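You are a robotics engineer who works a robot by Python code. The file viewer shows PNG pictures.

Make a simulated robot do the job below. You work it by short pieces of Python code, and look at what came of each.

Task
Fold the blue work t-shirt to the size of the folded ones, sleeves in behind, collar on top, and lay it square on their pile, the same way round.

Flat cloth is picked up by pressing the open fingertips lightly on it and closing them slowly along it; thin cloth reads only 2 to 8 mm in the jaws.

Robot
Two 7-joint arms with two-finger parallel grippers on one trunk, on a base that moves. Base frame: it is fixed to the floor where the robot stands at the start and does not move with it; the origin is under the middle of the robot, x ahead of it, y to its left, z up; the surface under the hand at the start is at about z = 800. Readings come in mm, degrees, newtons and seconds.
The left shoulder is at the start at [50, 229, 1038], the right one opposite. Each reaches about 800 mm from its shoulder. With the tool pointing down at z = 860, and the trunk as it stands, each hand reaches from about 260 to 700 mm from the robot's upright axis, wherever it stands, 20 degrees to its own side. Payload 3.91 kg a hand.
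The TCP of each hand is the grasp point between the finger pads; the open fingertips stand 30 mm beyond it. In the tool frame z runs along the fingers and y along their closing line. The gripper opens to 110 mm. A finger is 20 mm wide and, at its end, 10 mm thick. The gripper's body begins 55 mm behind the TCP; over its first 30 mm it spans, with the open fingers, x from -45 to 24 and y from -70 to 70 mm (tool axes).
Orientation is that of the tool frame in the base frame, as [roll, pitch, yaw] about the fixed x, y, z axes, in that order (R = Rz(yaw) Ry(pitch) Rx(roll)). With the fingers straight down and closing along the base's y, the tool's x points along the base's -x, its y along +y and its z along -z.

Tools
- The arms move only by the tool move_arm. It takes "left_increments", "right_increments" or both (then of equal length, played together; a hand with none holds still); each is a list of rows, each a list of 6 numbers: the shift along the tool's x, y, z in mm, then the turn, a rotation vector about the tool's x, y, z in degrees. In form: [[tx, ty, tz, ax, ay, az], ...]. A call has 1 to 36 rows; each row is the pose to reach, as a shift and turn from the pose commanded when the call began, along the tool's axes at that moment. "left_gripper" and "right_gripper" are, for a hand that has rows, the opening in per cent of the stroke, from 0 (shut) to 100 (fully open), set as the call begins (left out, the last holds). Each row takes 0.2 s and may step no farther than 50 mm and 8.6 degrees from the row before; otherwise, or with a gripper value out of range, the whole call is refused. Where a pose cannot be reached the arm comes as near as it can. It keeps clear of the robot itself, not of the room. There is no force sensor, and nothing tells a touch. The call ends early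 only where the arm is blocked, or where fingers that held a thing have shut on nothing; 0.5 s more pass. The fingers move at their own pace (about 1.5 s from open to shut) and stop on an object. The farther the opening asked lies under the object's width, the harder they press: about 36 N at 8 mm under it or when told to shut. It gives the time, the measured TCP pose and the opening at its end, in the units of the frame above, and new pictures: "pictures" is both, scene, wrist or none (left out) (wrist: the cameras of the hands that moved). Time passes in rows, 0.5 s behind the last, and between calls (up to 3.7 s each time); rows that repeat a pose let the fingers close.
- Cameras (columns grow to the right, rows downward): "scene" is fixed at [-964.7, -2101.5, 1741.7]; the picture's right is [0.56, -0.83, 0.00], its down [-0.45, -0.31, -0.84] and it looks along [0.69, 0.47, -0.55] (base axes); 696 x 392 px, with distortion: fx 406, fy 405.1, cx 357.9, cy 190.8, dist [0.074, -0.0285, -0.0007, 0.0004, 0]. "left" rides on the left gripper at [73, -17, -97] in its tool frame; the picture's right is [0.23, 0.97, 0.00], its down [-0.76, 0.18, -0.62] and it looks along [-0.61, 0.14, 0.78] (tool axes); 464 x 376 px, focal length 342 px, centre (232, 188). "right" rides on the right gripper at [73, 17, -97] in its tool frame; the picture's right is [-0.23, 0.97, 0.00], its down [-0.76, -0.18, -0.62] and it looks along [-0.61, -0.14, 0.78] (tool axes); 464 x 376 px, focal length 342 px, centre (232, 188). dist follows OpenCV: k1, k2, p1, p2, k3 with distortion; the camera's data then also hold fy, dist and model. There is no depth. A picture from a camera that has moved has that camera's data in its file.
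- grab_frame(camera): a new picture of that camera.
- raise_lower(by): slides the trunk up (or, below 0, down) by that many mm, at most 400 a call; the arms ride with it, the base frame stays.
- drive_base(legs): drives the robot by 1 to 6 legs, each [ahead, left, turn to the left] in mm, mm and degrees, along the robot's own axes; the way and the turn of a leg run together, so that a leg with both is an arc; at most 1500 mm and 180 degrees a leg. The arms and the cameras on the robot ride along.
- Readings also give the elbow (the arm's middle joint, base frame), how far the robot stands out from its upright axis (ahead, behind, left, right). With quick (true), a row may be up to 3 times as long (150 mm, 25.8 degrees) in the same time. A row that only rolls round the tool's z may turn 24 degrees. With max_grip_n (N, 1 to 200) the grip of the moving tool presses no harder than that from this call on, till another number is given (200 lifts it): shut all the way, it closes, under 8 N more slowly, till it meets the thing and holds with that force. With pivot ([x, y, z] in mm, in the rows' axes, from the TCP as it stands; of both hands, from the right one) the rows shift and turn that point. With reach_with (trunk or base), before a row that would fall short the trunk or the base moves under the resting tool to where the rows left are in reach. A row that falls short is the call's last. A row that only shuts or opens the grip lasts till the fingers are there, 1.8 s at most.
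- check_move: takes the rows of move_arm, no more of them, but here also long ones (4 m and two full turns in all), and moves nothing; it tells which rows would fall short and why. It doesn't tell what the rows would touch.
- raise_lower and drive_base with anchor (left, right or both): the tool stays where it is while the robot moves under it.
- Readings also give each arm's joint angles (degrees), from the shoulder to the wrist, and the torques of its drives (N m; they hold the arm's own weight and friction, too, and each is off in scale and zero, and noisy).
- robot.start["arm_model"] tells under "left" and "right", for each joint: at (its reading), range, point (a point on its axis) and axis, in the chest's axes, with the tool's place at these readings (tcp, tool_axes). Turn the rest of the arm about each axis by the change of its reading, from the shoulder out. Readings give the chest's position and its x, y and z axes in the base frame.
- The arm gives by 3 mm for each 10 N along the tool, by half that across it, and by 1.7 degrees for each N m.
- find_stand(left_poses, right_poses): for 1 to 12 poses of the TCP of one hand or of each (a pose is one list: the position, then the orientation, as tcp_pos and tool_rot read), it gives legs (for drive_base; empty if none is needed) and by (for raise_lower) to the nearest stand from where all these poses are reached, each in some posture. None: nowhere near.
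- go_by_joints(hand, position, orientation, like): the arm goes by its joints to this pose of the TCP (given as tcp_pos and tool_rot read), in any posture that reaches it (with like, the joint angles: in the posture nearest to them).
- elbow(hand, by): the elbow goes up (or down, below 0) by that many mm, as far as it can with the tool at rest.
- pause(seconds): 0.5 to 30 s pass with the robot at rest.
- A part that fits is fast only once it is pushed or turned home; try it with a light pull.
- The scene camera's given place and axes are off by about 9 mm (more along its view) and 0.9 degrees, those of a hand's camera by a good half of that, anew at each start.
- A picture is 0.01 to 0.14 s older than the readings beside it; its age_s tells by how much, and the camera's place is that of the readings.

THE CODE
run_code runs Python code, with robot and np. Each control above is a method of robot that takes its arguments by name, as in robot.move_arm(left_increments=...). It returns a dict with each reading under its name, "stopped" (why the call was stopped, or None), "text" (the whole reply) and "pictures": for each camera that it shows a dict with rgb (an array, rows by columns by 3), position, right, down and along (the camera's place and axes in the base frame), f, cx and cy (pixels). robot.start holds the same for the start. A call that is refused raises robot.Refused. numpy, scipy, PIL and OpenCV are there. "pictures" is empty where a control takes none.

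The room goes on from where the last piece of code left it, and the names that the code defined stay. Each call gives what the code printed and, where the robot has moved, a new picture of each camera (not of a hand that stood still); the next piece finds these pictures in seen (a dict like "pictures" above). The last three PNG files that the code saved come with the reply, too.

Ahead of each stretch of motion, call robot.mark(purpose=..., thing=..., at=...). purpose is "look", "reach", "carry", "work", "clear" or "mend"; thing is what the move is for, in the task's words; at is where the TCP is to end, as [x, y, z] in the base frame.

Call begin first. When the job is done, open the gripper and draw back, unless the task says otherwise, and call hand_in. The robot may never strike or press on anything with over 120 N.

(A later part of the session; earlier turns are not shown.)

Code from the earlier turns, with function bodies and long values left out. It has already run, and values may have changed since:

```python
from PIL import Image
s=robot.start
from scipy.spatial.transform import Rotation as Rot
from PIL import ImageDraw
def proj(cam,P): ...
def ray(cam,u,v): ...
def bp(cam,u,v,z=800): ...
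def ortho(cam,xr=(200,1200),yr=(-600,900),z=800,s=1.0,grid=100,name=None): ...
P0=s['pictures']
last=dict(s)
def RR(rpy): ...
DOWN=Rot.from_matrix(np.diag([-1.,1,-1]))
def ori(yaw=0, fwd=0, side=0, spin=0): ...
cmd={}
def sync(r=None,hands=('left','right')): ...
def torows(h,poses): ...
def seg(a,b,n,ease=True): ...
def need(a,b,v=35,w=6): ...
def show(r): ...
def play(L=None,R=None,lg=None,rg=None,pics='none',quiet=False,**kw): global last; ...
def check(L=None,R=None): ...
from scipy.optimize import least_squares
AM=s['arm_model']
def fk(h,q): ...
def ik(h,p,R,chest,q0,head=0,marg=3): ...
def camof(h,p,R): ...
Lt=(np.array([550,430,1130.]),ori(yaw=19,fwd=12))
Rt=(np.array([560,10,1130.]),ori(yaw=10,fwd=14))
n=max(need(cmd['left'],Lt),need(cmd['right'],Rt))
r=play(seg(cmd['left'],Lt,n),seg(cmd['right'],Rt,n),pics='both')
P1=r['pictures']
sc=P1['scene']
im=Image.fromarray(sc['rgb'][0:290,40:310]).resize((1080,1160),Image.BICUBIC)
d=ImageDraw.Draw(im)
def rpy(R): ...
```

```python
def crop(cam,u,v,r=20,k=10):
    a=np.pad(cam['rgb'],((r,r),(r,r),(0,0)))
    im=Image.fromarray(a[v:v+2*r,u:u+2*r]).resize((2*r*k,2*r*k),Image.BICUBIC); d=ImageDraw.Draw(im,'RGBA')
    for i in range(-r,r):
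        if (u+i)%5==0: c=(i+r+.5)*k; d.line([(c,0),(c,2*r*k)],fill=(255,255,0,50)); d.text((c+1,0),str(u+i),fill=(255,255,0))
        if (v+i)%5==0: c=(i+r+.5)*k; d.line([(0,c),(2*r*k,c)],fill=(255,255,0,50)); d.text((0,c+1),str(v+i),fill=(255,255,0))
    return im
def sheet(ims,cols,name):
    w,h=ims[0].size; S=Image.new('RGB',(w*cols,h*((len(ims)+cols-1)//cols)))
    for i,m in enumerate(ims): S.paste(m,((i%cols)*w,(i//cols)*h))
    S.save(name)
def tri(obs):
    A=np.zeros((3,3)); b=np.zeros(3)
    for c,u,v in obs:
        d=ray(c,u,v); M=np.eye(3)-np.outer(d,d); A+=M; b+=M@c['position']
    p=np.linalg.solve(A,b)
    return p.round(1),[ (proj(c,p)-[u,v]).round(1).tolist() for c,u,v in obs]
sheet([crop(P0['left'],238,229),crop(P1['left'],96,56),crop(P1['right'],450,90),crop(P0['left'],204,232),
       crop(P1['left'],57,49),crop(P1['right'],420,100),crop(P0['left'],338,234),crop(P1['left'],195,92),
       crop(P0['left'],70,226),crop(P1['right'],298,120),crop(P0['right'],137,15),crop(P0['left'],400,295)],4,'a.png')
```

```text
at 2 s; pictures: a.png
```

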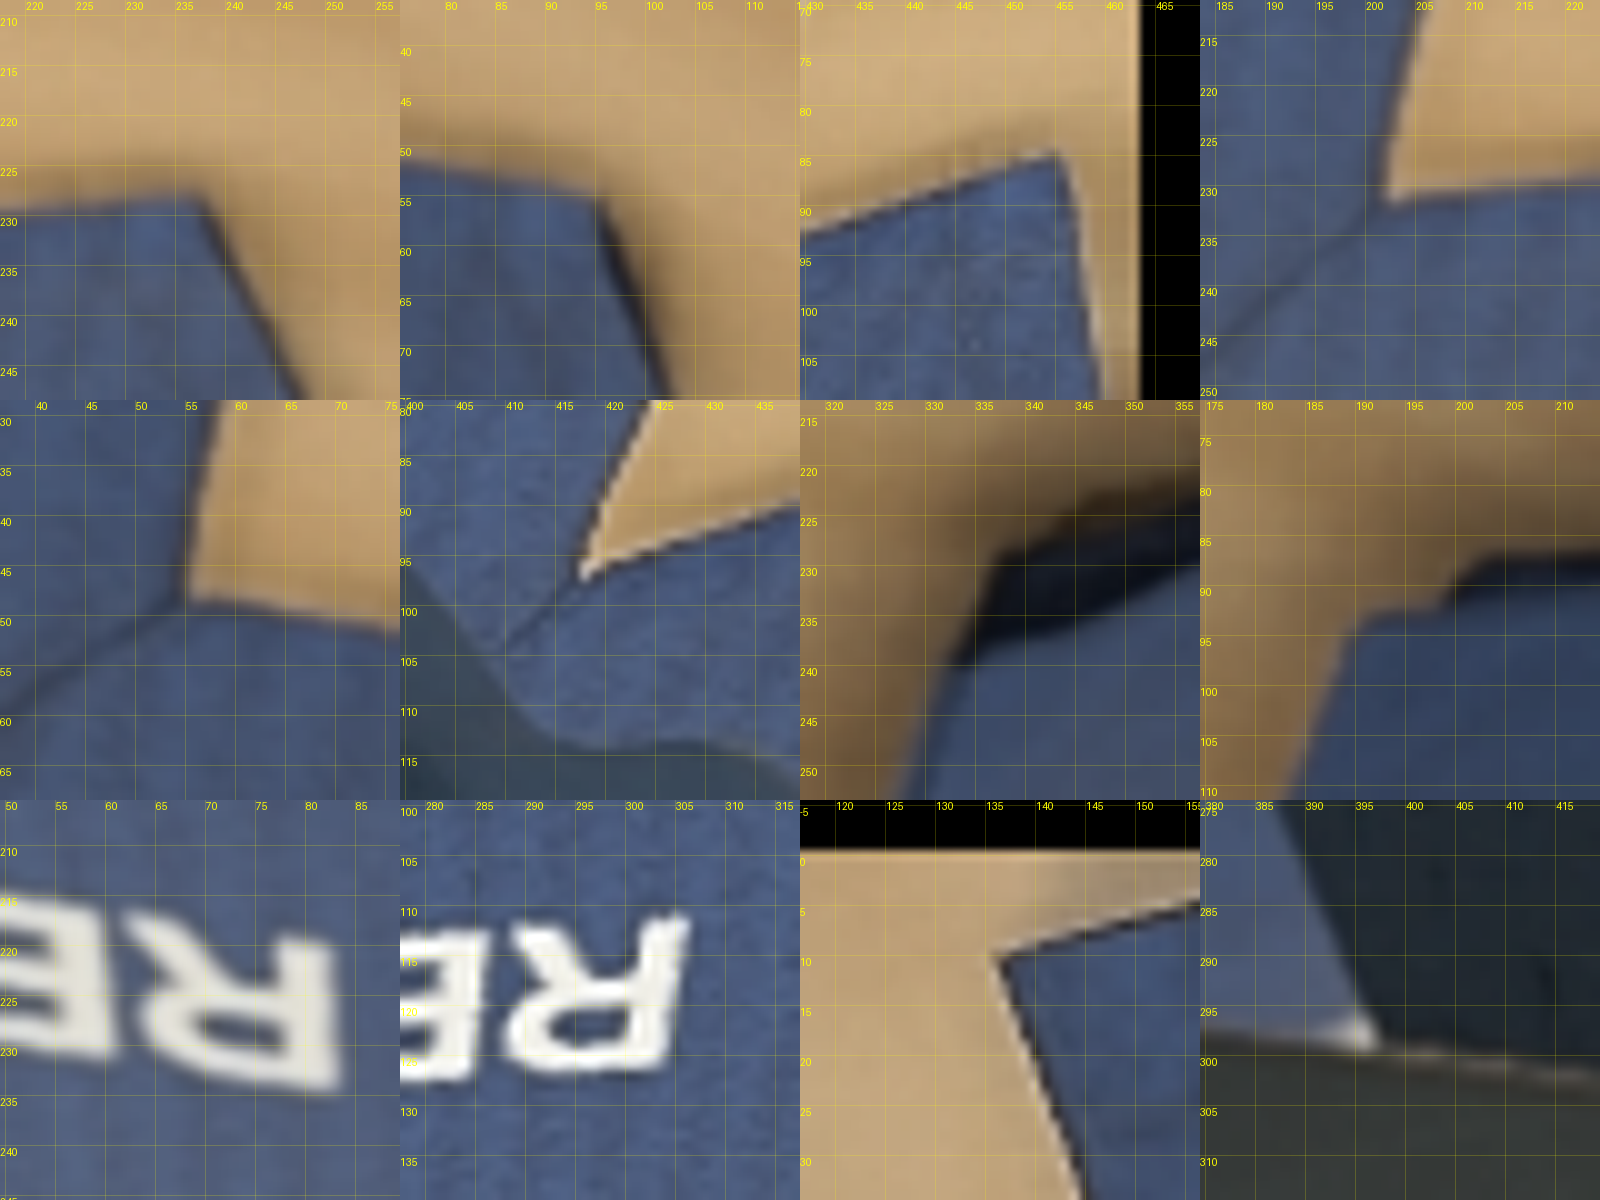

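```python
print('sleeve',tri([(P0['left'],238,227.5),(P1['left'],96,55),(P1['right'],455.5,85)]))
print('armpit',tri([(P0['left'],201.5,232),(P1['left'],55,48.5),(P1['right'],417,98)]))
print('R',tri([(P0['left'],83.5,235),(P1['right'],303.5,126.5)]))
print('pile corner',tri([(P0['left'],333,240),(P1['left'],189.5,93)]))
for nm,c,u,v in [('hemR',P0['right'],136.5,10),('armpitR',P1['right'],77,118),('slvR low',P1['right'],39,110),('slvR top',P1['right'],29,175),('collarR',P1['right'],211,218),('collarL',P1['right'],285,213),('slvL top',P1['left'],126,146)]:
    print(nm,bp(c,u,v,802).round(1))
for z in (830,840,850):
    print(z,[bp(P1['left'],120+(u/5),60+(v/5),z).round()[:2].tolist() for u,v in ((345,172),(130,790),(745,950),(1222,462),(655,110),(1140,297))])
ortho(P1['left'],xr=(600,1100),yr=(400,860),z=840,s=2.2,grid=50,name='a.png')
```

```text
sleeve (array([772.2, 340.5, 801.2]), [[-2.4, 1.3], [0.5, 3.5], [1.3, -4.5]])
armpit (array([792.3, 292.3, 800.9]), [[-1.9, 1.0], [0.5, 3.1], [0.7, -3.6]])
R (array([840.5, 128.9, 797. ]), [[0.1, 1.5], [-0.4, -1.3]])
pile corner (array([725.6, 458.4, 840. ]), [[0.2, -0.3], [-0.2, 0.1]])
hemR [ 372.4 -203.2  802. ]
armpitR [ 789.8 -212.3  802. ]
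slvR low [ 770.6 -259.2  802. ]
slvR top [ 906.3 -343.7  802. ]
collarR [1083.8  -42.   802. ]
collarL [1084.8  117.7  802. ]
slvL top [903.  423.6 802. ]
830 [[734.0, 461.0], [1042.0, 517.0], [1000.0, 787.0], [680.0, 729.0], [674.0, 519.0], [649.0, 662.0]]
840 [[727.0, 459.0], [1027.0, 514.0], [986.0, 776.0], [674.0, 720.0], [669.0, 515.0], [645.0, 655.0]]
850 [[720.0, 457.0], [1012.0, 510.0], [972.0, 766.0], [669.0, 711.0], [663.0, 512.0], [640.0, 648.0]]
at 2 s; pictures: a.png
```

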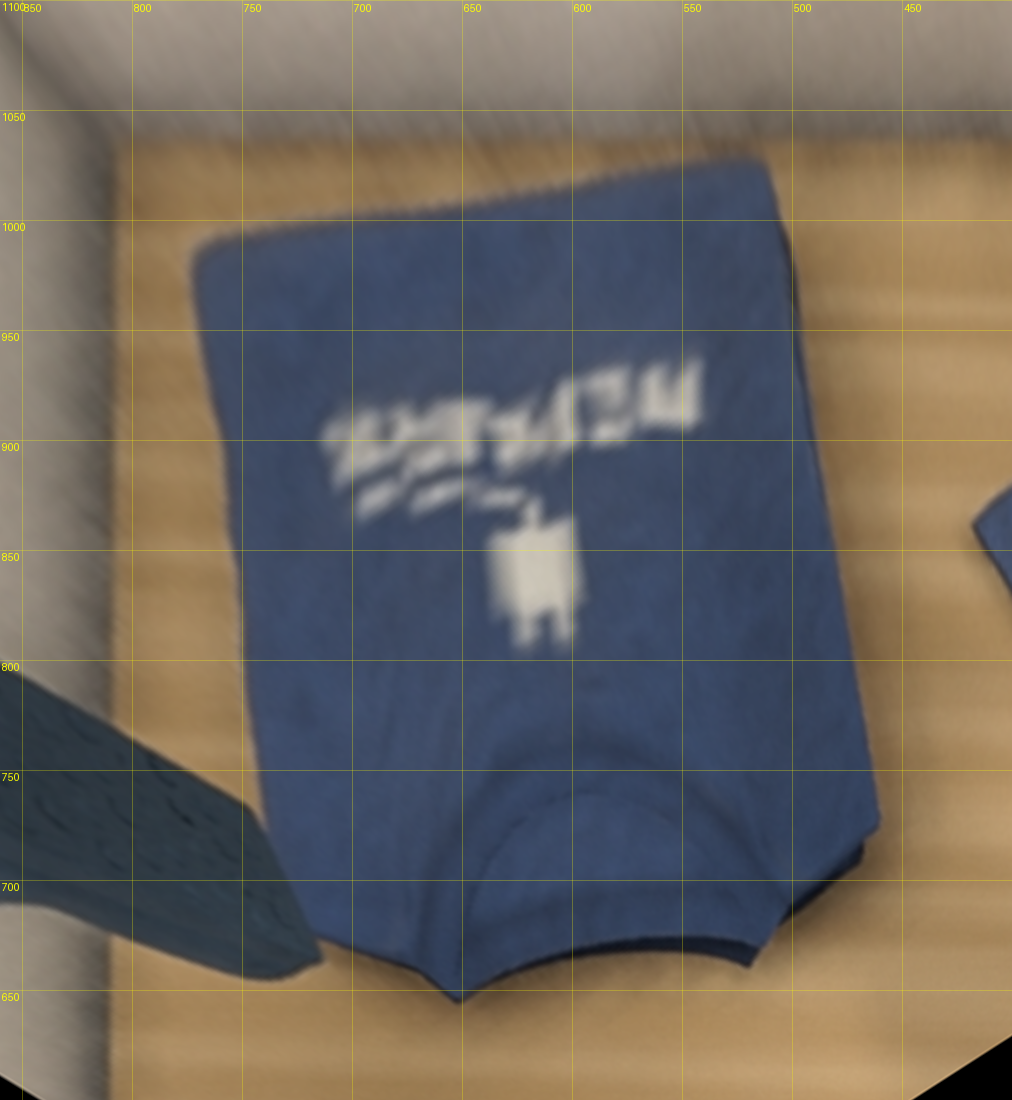

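```python
OUT=np.array([[372,-204],[790,-210],[770,-258],[904,-341],[1018,-174],[1067,-53],[1082,-39],[1060,41],[1082,120],[1067,134],[1020,254],[903,424],[772,341],[791,293],[372,295]],float)
def scfix(c,w):
    c=dict(c); T=Rot.from_rotvec(np.radians(w[:3]))
    for k in ('right','down','along'): c[k]=T.apply(c[k])
    c['position']=c['position']+w[3:6]; return c
# pixel picks from the 6x crop (origin 110,20)
pk=[((372,-204,801),(590,575)),((790,-210,801),(908,450)),((770,-258,801),(925,463)),((904,-341,801),(1072,440)),((903,424,801),(592,312)),((1082,-39,801),(975,347)),((1082,120,801),(880,324)),((357,-365,800),(700,626)),((893,40,801),(805,377))]
def res(w):
    c=scfix(sc,w)
    return np.r_[np.concatenate([proj(c,p)-[110+(u+.5)/6-.5,20+(v+.5)/6-.5] for p,(u,v) in pk])/0.5,w[:3]/0.9,w[3:]/9]
SW=least_squares(res,np.zeros(6)).x; print(SW.round(2),res(SW).round(1))
scf=scfix(sc,SW)
def outline(im,xr,yr,sx,pts,col=(255,0,0),closed=True):
    d=ImageDraw.Draw(im); q=[((yr[1]-p[1])*sx,(xr[1]-p[0])*sx) for p in pts]
    d.line(q+(q[:1] if closed else []),fill=col); return im
im=ortho(scf); outline(im,(200,1200),(-600,900),1,OUT).save('a.png')
ortho(scf,xr=(-1200,1200),yr=(-1800,1000),z=0,s=0.5,grid=200,name='b.png')
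im=Image.fromarray(sc['rgb'][0:290,40:310]).resize((1080,1160),Image.BICUBIC); d=ImageDraw.Draw(im)
for z in range(0,1500,100):
    for x in (-200,-100,0,100,200):
        u,v=proj(scf,[x,0,z]); u=(u-40+.5)*4; v=(v+.5)*4
        d.ellipse([u-2,v-2,u+2,v+2],fill=(255,0,0) if x==0 else (255,255,0))
        if x==0:d.text((u-30,v),str(z),fill=(255,0,0))
for p in ([50,-229,1038],last['right_elbow'],last['right_tcp_pos'],last['left_tcp_pos']):
    u,v=proj(scf,p); u=(u-40+.5)*4; v=(v+.5)*4; d.ellipse([u-4,v-4,u+4,v+4],fill=(0,255,0))
im.save('c.png')
for y0 in (-94,180):
  for tl in (10,20,30):
    print(y0,tl,robot.find_stand(left_poses=[[1020,y0,830]+rpy(ori(0,tl))],right_poses=[[395,y0,830]+rpy(ori(180,0))])['text'])
```

```text
[ -0.17   0.41  -1.11 -15.15  -5.32   0.97] [-0.9  1.2  0.1 -0.5  1.1  0.2  0.5  0.5 -1.4  0.6  1.  -0.6 -0.2 -1.
 -1.8 -0.3  2.   0.  -0.2  0.5 -1.2 -1.7 -0.6  0.1]
-94 10 legs: None
by: None
-94 20 legs: None
by: None
-94 30 legs: None
by: None
180 10 legs: None
by: None
180 20 legs: None
by: None
180 30 legs: None
by: None
at 2 s; pictures: scene, a.png, b.png, c.png
```

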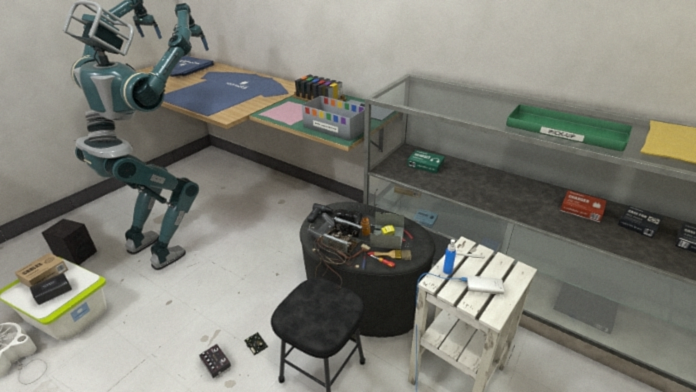

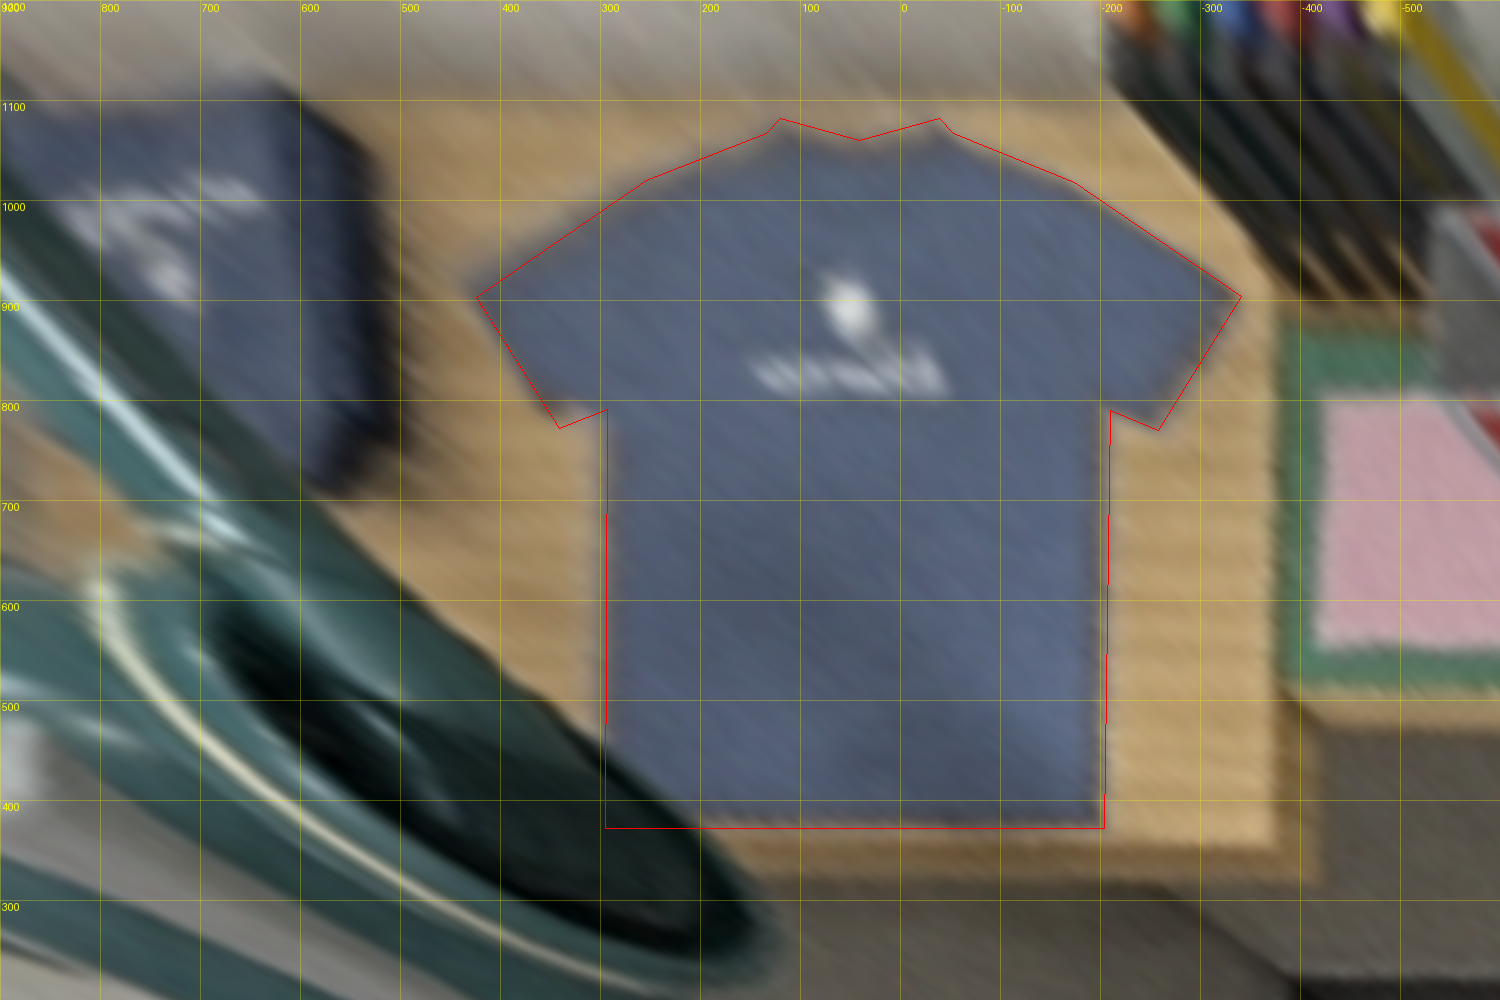

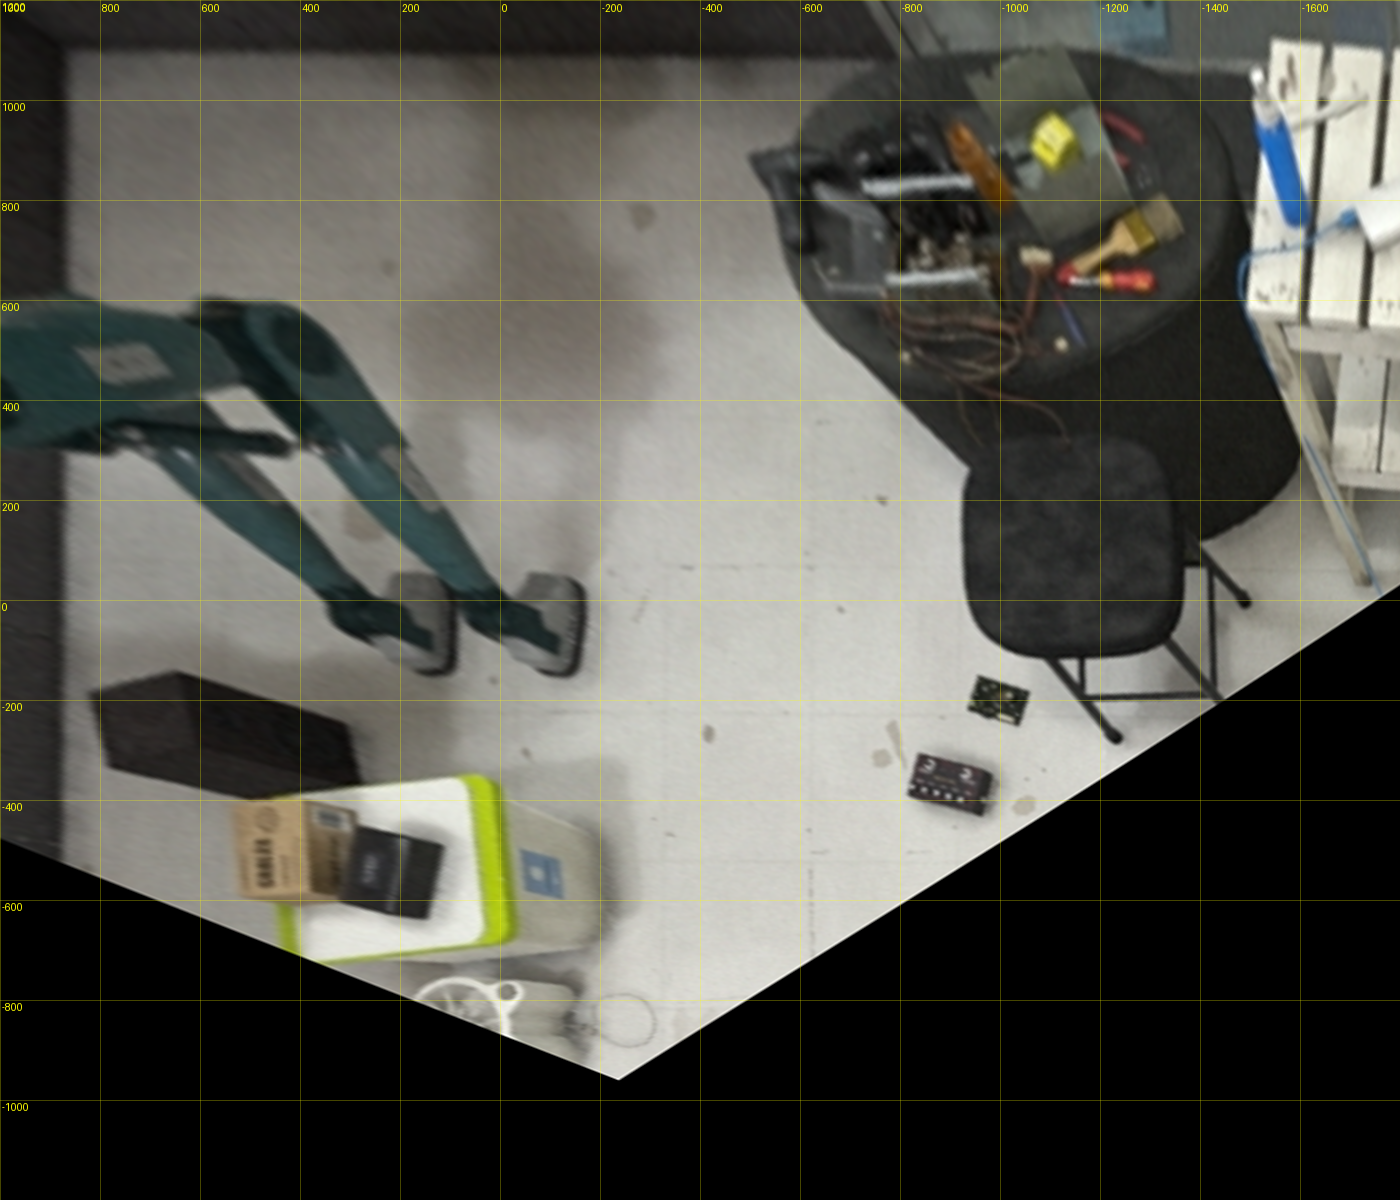

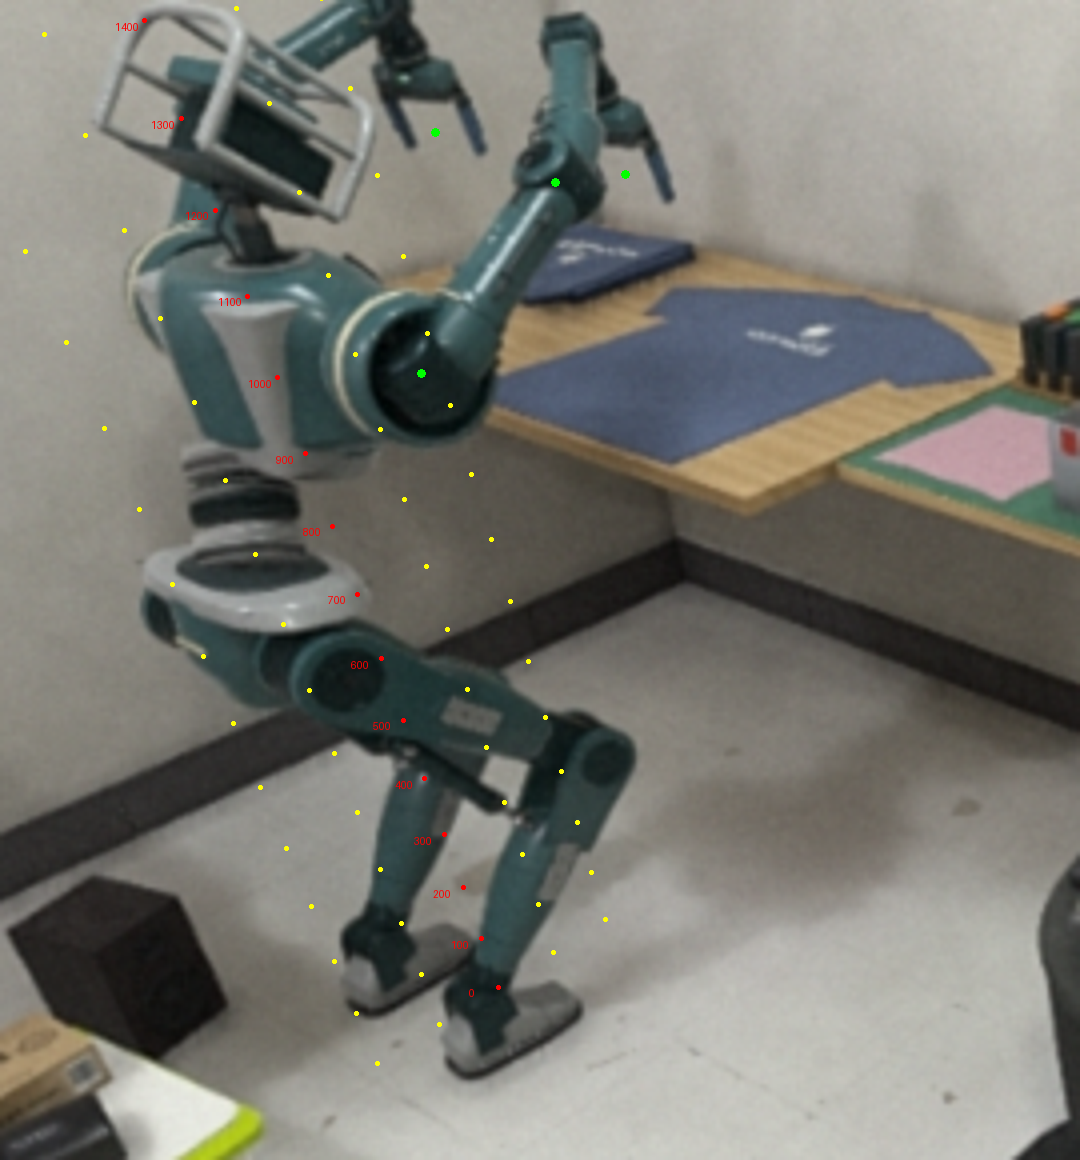

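```python
def Rz(a): return Rot.from_euler('z',a,degrees=True)
def torobot(p,b): return Rz(-b[2]).apply(np.asarray(p,float)-[b[0],b[1],0])
def test(b,L,R,zc=1038,qL=None,qR=None):
    o=[]
    for h,T,q0 in (('left',L,qL or [120,30,-100,50,-60,90,-140]),('right',R,qR or [100,50,-90,110,-60,80,0])):
        if T is None: continue
        q,e,a=ik(h,*T,[b[0],b[1],zc],q0,head=b[2]); pts=fk(h,q)[2]
        o.append(f"{h} rob{torobot(T[0],b).round().tolist()} e{e:.0f}/{a:.0f} q{q.round().astype(int).tolist()} elb{pts[3].round().astype(int).tolist()}")
    print(b,' | '.join(o))
for b in ((220,100,-60),(220,140,-60),(240,150,-55),(200,130,-70),(230,160,-70)):
    for tl in (15,25):
        test(b,(np.array([1012,-94,830]),ori(0,tl)),(np.array([395,-94,830]),ori(180,0)))
for xl,xr_ in ((1000,450),(950,400),(900,400),(850,400)):
    print(xl,xr_,robot.find_stand(left_poses=[[xl,-94,830]+rpy(ori(0,25))],right_poses=[[xr_,-94,830]+rpy(ori(180,0))])['text'].replace('\n',' '))
for xl in (950,1000,1020,1050):
  for tl in (0,15,30):
    print(xl,tl,robot.find_stand(left_poses=[[xl,-94,830]+rpy(ori(0,tl))])['text'].replace('\n',' '))
```

```text
(220, 100, -60) left rob[564.0, 589.0, 830.0] e0/0 q[99, 52, -120, 42, -80, 69, -130] elb[255, 461, 24] | right rob[256.0, 55.0, 830.0] e0/0 q[100, 2, -101, 117, -85, 76, 54] elb[356, -220, 52]
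(220, 100, -60) left rob[564.0, 589.0, 830.0] e0/0 q[103, 56, -123, 56, -94, 63, -116] elb[234, 477, 31] | right rob[256.0, 55.0, 830.0] e0/0 q[100, 2, -101, 117, -85, 76, 54] elb[356, -220, 52]
(220, 140, -60) left rob[599.0, 569.0, 830.0] e0/0 q[94, 41, -118, 26, -77, 71, -135] elb[295, 420, 9] | right rob[290.0, 35.0, 830.0] e0/0 q[100, 8, -101, 116, -86, 77, 47] elb[356, -251, 48]
(220, 140, -60) left rob[599.0, 569.0, 830.0] e0/0 q[100, 48, -123, 46, -89, 63, -119] elb[269, 448, 27] | right rob[290.0, 35.0, 830.0] e0/0 q[100, 8, -101, 116, -86, 77, 47] elb[356, -251, 48]
(240, 150, -55) left rob[643.0, 492.0, 830.0] e0/0 q[92, 31, -117, 20, -76, 72, -135] elb[326, 371, 2] | right rob[289.0, -13.0, 830.0] e0/0 q[99, 17, -101, 124, -88, 78, 51] elb[349, -301, 42]
(240, 150, -55) left rob[643.0, 492.0, 830.0] e0/0 q[98, 38, -123, 43, -88, 63, -117] elb[303, 408, 25] | right rob[289.0, -13.0, 830.0] e0/0 q[99, 17, -101, 124, -88, 78, 51] elb[349, -301, 42]
(200, 130, -70) left rob[488.0, 686.0, 830.0] e0/0 q[100, 61, -121, 38, -81, 70, -133] elb[213, 493, 18] | right rob[277.0, 107.0, 830.0] e0/0 q[101, -6, -101, 104, -82, 76, 39] elb[351, -176, 53]
(200, 130, -70) left rob[488.0, 686.0, 830.0] e0/0 q[105, 67, -123, 54, -96, 64, -119] elb[185, 508, 24] | right rob[277.0, 107.0, 830.0] e0/0 q[101, -6, -101, 104, -82, 76, 39] elb[351, -176, 53]
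(230, 160, -70) left rob[506.0, 648.0, 830.0] e0/0 q[102, 61, -122, 46, -83, 70, -125] elb[214, 492, 25] | right rob[295.0, 68.0, 830.0] e0/0 q[100, 2, -101, 109, -84, 77, 36] elb[356, -218, 50]
(230, 160, -70) left rob[506.0, 648.0, 830.0] e0/0 q[105, 65, -123, 59, -98, 66, -112] elb[193, 503, 28] | right rob[295.0, 68.0, 830.0] e0/0 q[100, 2, -101, 109, -84, 77, 36] elb[356, -218, 50]
1000 450 legs: None by: None
950 400 legs: [[150.0, -150.0, 0.0], [0.0, 0.0, -30.0]] by: 0.0
900 400 legs: [[150.0, -150.0, 0.0], [0.0, 0.0, -30.0]] by: 0.0
850 400 legs: [[150.0, -150.0, 0.0], [0.0, 0.0, -30.0]] by: 0.0
950 0 legs: [[150.0, 0.0, 0.0], [0.0, 0.0, -90.0]] by: 0.0
950 15 legs: [[150.0, -150.0, 0.0], [0.0, 0.0, -60.0]] by: -100.0
950 30 legs: [[150.0, -75.0, 0.0], [0.0, 0.0, -60.0]] by: -100.0
1000 0 legs: None by: None
1000 15 legs: [[150.0, 0.0, 0.0], [0.0, 0.0, -90.0]] by: 0.0
1000 30 legs: [[150.0, -150.0, 0.0], [0.0, 0.0, -60.0]] by: -100.0
1020 0 legs: None by: None
1020 15 legs: None by: None
1020 30 legs: [[150.0, -150.0, 0.0], [0.0, 0.0, -60.0]] by: -100.0
1050 0 legs: None by: None
1050 15 legs: None by: None
1050 30 legs: [[150.0, 0.0, 0.0], [0.0, 0.0, -90.0]] by: 0.0
at 2 s; pictures: scene
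```

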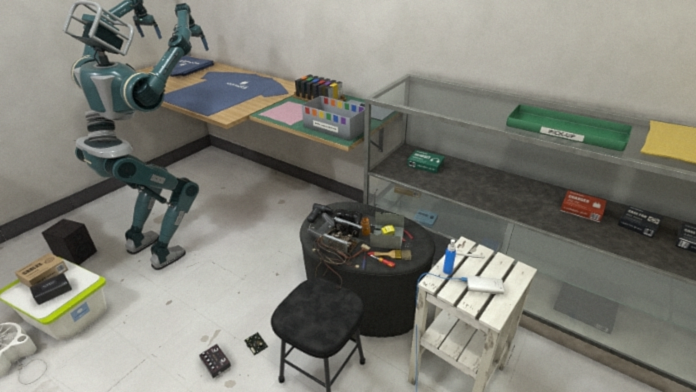

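```python
def ori2(yaw,beta=0,fwd=0,spin=0):
    return Rz(yaw)*Rot.from_euler('x',-beta,degrees=True)*Rot.from_euler('y',-fwd,degrees=True)*Rz(spin)*DOWN
def leg_to(x,y,hd):
    b=last['robot x, y, heading']; th=hd-b[2]
    d=Rz(-b[2]-th/2).apply([x-b[0],y-b[1],0]); k=np.sinc(np.radians(th)/2/np.pi)
    return [float(d[0]/k),float(d[1]/k),float(th)]
def drive(x,y,hd,**kw):
    global last
    l=leg_to(x,y,hd); print('leg',np.round(l,1))
    r=robot.drive_base(legs=[l],**kw); last=r; sync(r); show(r); return r
test((185,125,-68),(np.array([1012,-94,830]),ori2(0,0,22)),(np.array([395,-94,830]),ori2(0,0,0,180)))
robot.mark(purpose='reach',thing='blue work t-shirt, at the shoulder end of its first side crease',at=[1012,-94,830])
r=drive(185,125,-68); print(r['text'])
```

```text
(185, 125, -68) left rob[513.0, 685.0, 830.0] e0/0 q[100, 60, -123, 41, -86, 64, -129] elb[220, 488, 19] | right rob[282.0, 113.0, 830.0] e0/0 q[101, -7, -101, 102, -82, 76, 39] elb[350, -171, 54]
leg [ 86.9 222.2 -68.2]
left [805.1, -145.7, 1129.9] [180.0, 11.9, 137.8] w 109.9 j [131.8, 41.5, -115.8, 49.0, -73.9, 101.5, -157.9] elb [645.9, 123.0, 1193.9]
right [442.8, -358.1, 1129.5] [-179.9, 14.0, 129.1] w 109.9 j [121.3, -3.9, -91.8, 39.1, -74.7, 100.0, -145.4] elb [149.8, -237.9, 1197.8]
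stopped stopped in leg 1: the robot was blocked (the scanner: something stands in the base's way); the commanded pose is now the measured one base [165.0, 129.6, -61.2] chest [162.6, 127.6, 1038.1] t 9.3
clock: 9.3
left_tcp_pos: [805.1, -145.7, 1129.9]
left_tool_rot: [180.0, 11.9, 137.8]
left_gripper_width: 109.9
left_joint angles: [131.8, 41.5, -115.8, 49.0, -73.9, 101.5, -157.9]
left_joint torques: [11.81, -6.17, 4.46, -2.43, 0.04, -0.32, -0.18]
left_elbow: [645.9, 123.0, 1193.9]
right_tcp_pos: [442.8, -358.1, 1129.5]
right_tool_rot: [-179.9, 14.0, 129.1]
right_gripper_width: 109.9
right_joint angles: [121.3, -3.9, -91.8, 39.1, -74.7, 100.0, -145.4]
right_joint torques: [13.74, 2.41, 3.59, -0.97, -0.14, -0.13, 0.01]
right_elbow: [149.8, -237.9, 1197.8]
trunk travel left (down, up): [-258.0, 245.0]
robot x, y, heading: [165.0, 129.6, -61.2]
stands out: [590.0, 300.0, 500.0, 300.0]
chest position: [162.6, 127.6, 1038.1]
chest axes: [[0.484, -0.8751, 0.0], [0.8751, 0.484, 0.0], [0.0, 0.0, 1.0]]
stopped in leg 1: the robot was blocked (the scanner: something stands in the base's way); the commanded pose is now the measured one
at 9 s; pictures: scene, right, left
```

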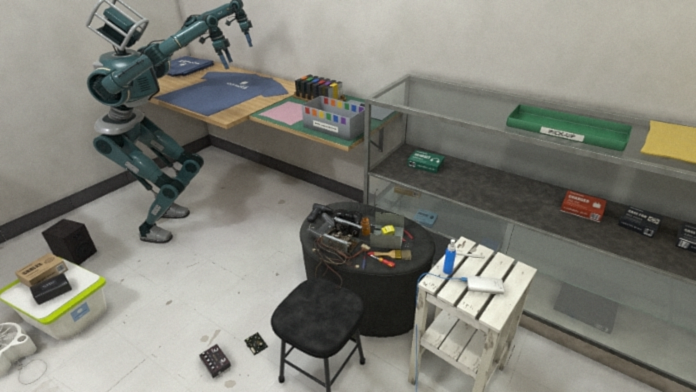

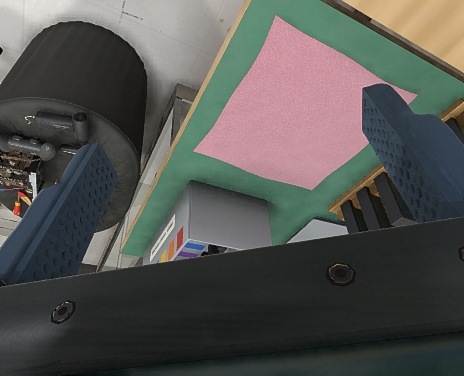

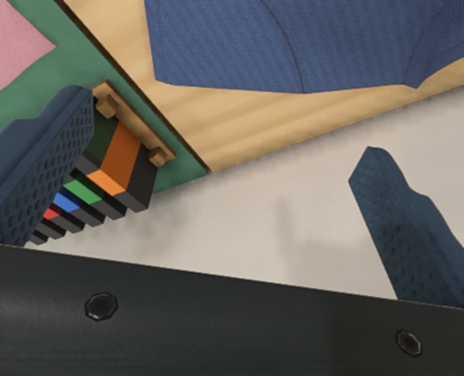

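```python
P2=dict(seen)
im=ortho(P2['left'],xr=(780,1150),yr=(-400,100),z=801,s=2.5,grid=50); outline(im,(780,1150),(-400,100),2.5,OUT).save('a.png')
b=(162.6,127.6,-61.1)
for x,tl in ((1015,30),(1015,35),(1005,30),(1000,28)):
    Lt=(np.array([x,-94,830.]),ori2(0,0,tl)); Rt=(np.array([395,-94,830.]),ori2(0,0,0,180))
    test(b,Lt,Rt)
    check(L=seg(cmd['left'],Lt,16))
```

```text
(162.6, 127.6, -61.1) left rob[606.0, 639.0, 830.0] e0/0 q[91, 41, -121, 20, -82, 58, -135] elb[294, 421, -5] | right rob[306.0, 96.0, 830.0] e0/0 q[101, -3, -102, 102, -82, 76, 42] elb[354, -192, 52]
every row is in reach
(162.6, 127.6, -61.1) left rob[606.0, 639.0, 830.0] e0/0 q[95, 46, -125, 33, -91, 54, -123] elb[278, 440, 8] | right rob[306.0, 96.0, 830.0] e0/0 q[101, -3, -102, 102, -82, 76, 42] elb[354, -192, 52]
every row is in reach
(162.6, 127.6, -61.1) left rob[601.0, 630.0, 830.0] e0/0 q[95, 45, -123, 31, -86, 58, -128] elb[280, 438, 8] | right rob[306.0, 96.0, 830.0] e0/0 q[101, -3, -102, 102, -82, 76, 42] elb[354, -192, 52]
every row is in reach
(162.6, 127.6, -61.1) left rob[599.0, 626.0, 830.0] e0/0 q[95, 45, -122, 30, -85, 59, -129] elb[280, 437, 9] | right rob[306.0, 96.0, 830.0] e0/0 q[101, -3, -102, 102, -82, 76, 42] elb[354, -192, 52]
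every row is in reach
at 9 s; pictures: scene, a.png
```

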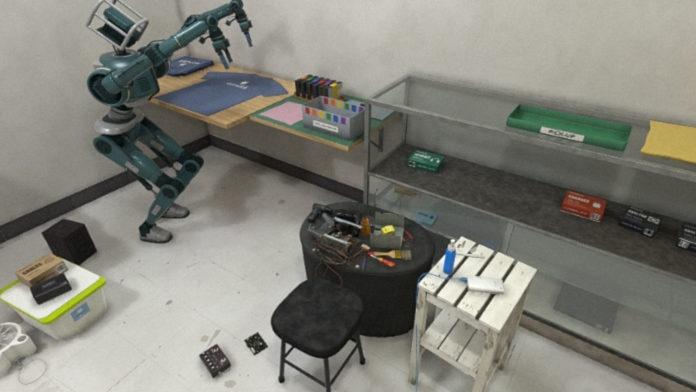

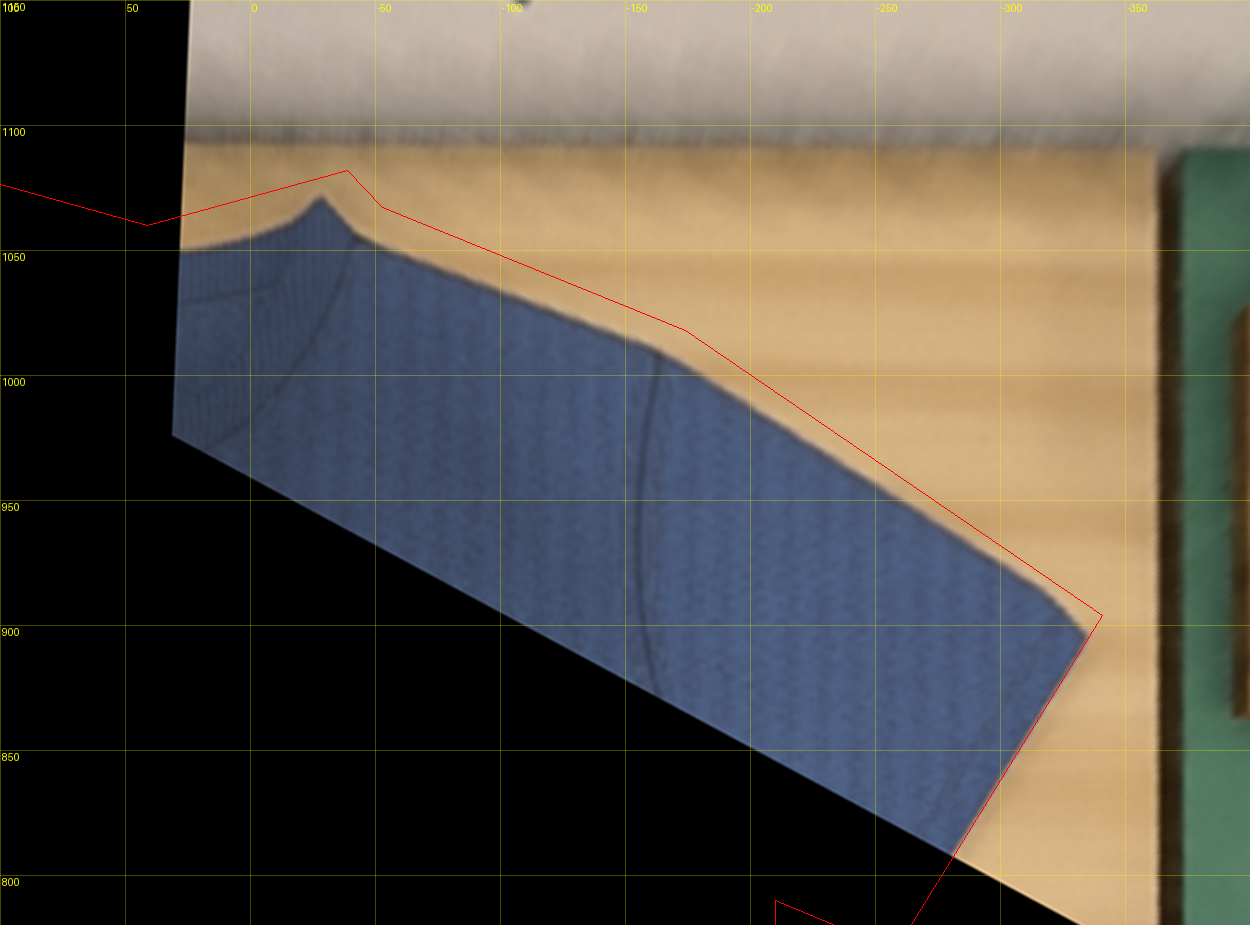

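```python
Lg=(np.array([998,-91,833.]),ori2(0,0,28)); Rg=(np.array([397,-91,832.]),ori2(0,0,0,180))
up=np.array([0,0,30.])
Lp=seg(cmd['left'],(Lg[0]+up,Lg[1]),20); Rp=seg(cmd['right'],(Rg[0]+up,Rg[1]),20)
check(Lp,Rp); check(L=seg(cmd['left'],(Lg[0]-[0,0,8],Lg[1]),16))
robot.mark(purpose='reach',thing='blue work t-shirt, shoulder and hem ends of its first side crease',at=Lg[0].tolist())
r=play(Lp,Rp,lg=55,rg=55,pics='both'); P3=r['pictures']
print(r['left_joint torques'],r['right_joint torques'])
```

```text
every row is in reach
every row is in reach
left [997.7, -91.0, 862.6] [-179.9, 27.9, -179.8] w 60.7 j [99.7, 47.3, -121.7, 34.5, -87.5, 63.0, -128.5] elb [683.9, 106.1, 1063.9]
right [396.9, -91.4, 861.9] [-179.9, 0.0, 0.0] w 60.7 j [117.6, -6.4, -109.4, 101.8, -65.0, 64.5, 36.6] elb [165.9, -241.0, 1172.7]
stopped None base [165.0, 129.6, -61.2] chest [162.7, 127.3, 1037.2] t 13.8
[13.35, -1.34, 3.52, -3.34, -0.33, -0.39, -0.22] [9.44, 3.53, 5.24, -1.77, -0.02, 0.1, -0.01]
at 14 s; pictures: scene, right, left
```

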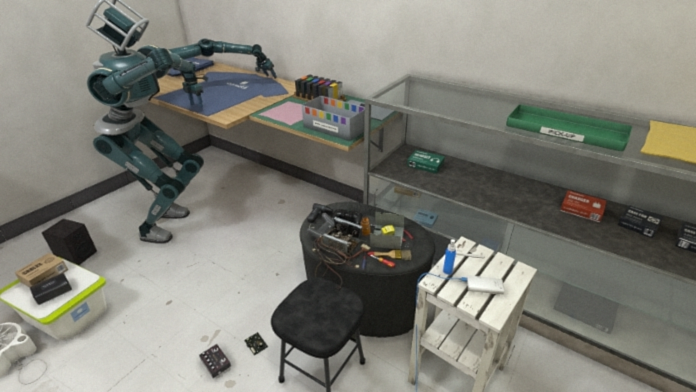

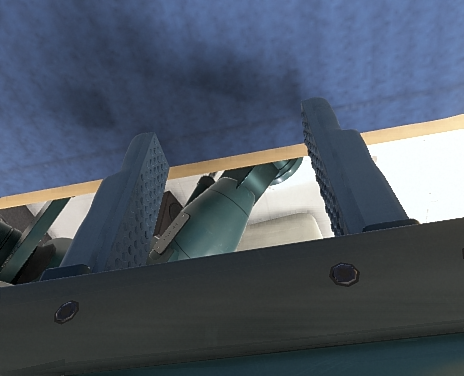

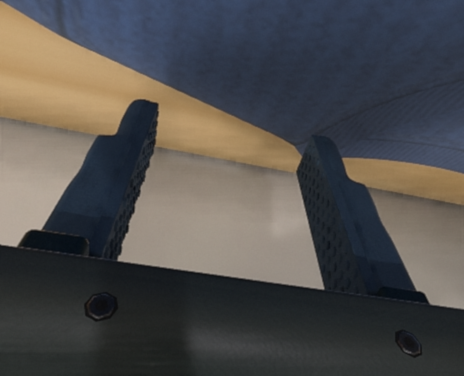

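```python
im=ortho(P3['left'],xr=(930,1120),yr=(-220,40),z=801,s=4,grid=20); im.save('a.png')
im=ortho(P3['right'],xr=(320,480),yr=(-220,40),z=801,s=4,grid=20); im.save('b.png')
```

```text
at 14 s; pictures: a.png, b.png
```

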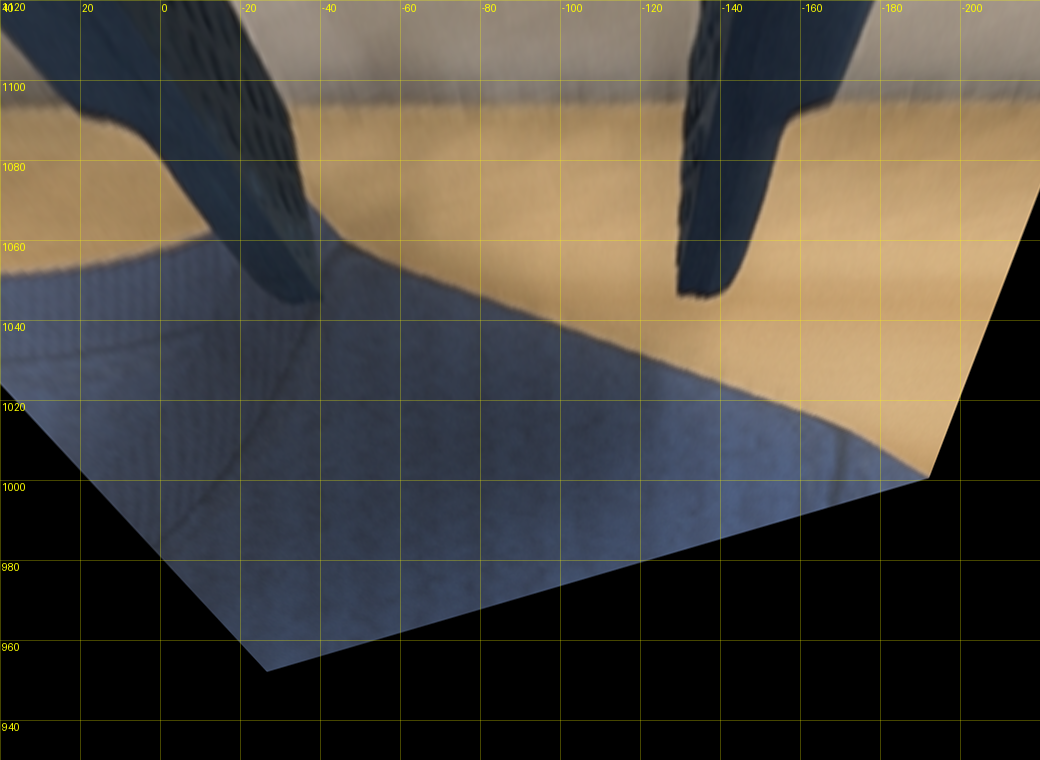

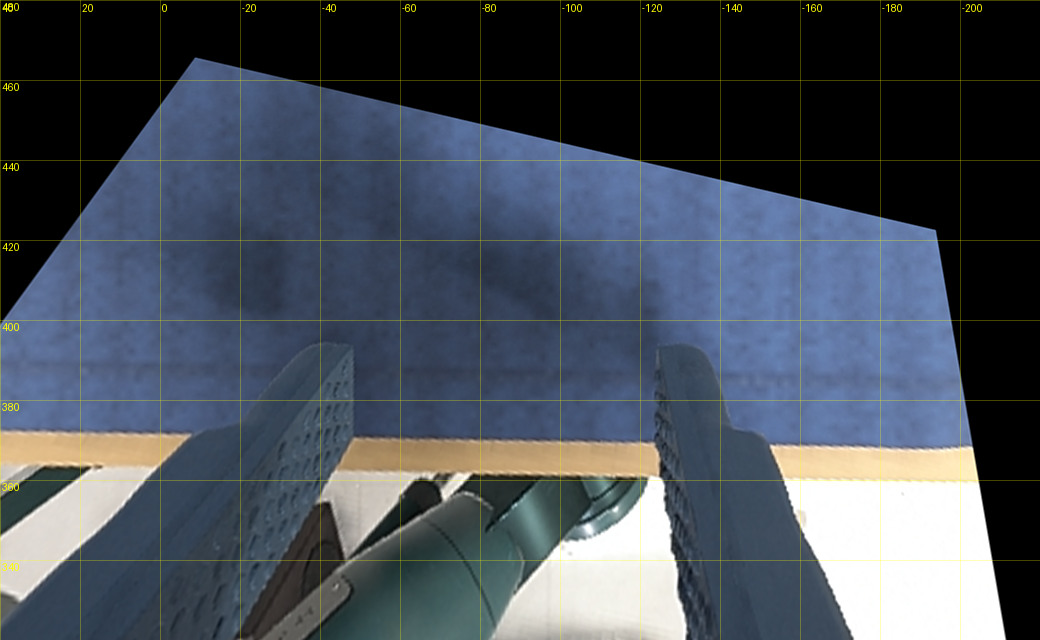

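```python
Lg=(np.array([1002,-91,830.]),ori2(0,0,29)); Rg=(np.array([394,-91,829.]),ori2(0,0,0,180))
Lp=seg(cmd['left'],Lg,5); Rp=seg(cmd['right'],Rg,5)
check(Lp,Rp)
r=play(Lp,Rp,pics='both'); P4=r['pictures']
print(r['left_joint torques'],r['right_joint torques'])
```

```text
every row is in reach
left [1001.4, -90.6, 834.0] [179.9, 29.1, -179.8] w 60.7 j [95.0, 46.1, -121.2, 31.8, -87.3, 59.2, -128.1] elb [682.0, 98.0, 1047.0]
right [394.5, -90.8, 835.0] [179.7, -0.3, 0.1] w 60.7 j [115.4, -7.8, -112.4, 102.4, -68.3, 61.3, 38.4] elb [174.0, -241.1, 1162.0]
stopped None base [165.0, 129.7, -61.2] chest [161.3, 128.1, 1037.8] t 15.1
[11.06, -0.7, 2.24, -2.17, 0.2, -0.47, -0.09] [7.13, 0.52, 1.64, 0.62, 0.13, -0.39, 0.07]
at 15 s; pictures: scene, right, left
```

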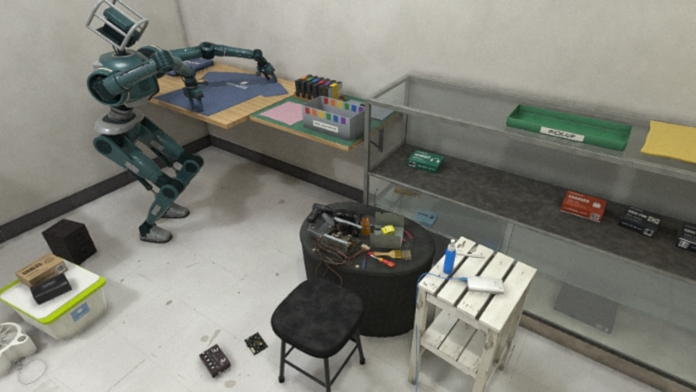

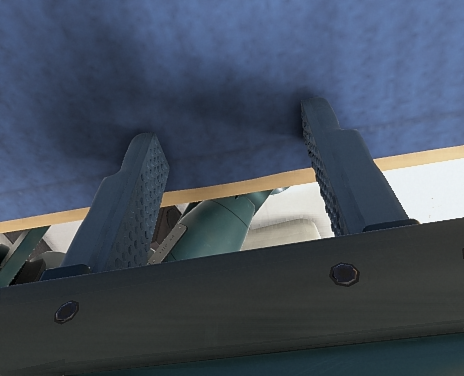

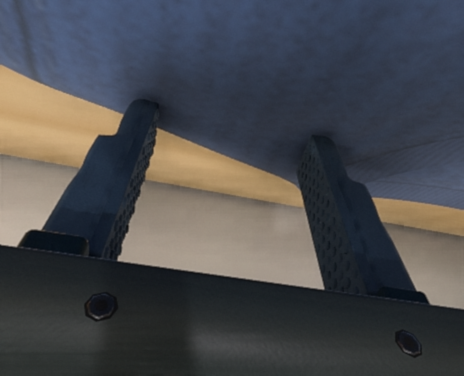

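```python
Lg=(np.array([1002,-91,831.]),Lg[1]); Rg=(np.array([394,-91,832.]),Rg[1])
robot.mark(purpose='work',thing='blue work t-shirt: pinch the first side crease',at=Lg[0].tolist())
r=play([Lg]*10,[Rg]*10,lg=0,rg=0,max_grip_n=7.5,pics='both'); P5=r['pictures']
```

```text
left [1002.0, -91.3, 834.3] [-179.7, 29.0, -179.9] w 4.8 j [95.2, 46.3, -120.9, 32.1, -87.3, 59.2, -128.4] elb [683.0, 99.0, 1047.9]
right [394.6, -91.1, 835.2] [180.0, -0.1, 0.0] w 5.2 j [115.3, -7.6, -112.2, 102.4, -68.1, 61.5, 38.3] elb [173.1, -242.1, 1161.1]
stopped None base [165.0, 129.7, -61.1] chest [162.1, 127.8, 1037.4] t 19.5
at 20 s; pictures: scene, right, left
```

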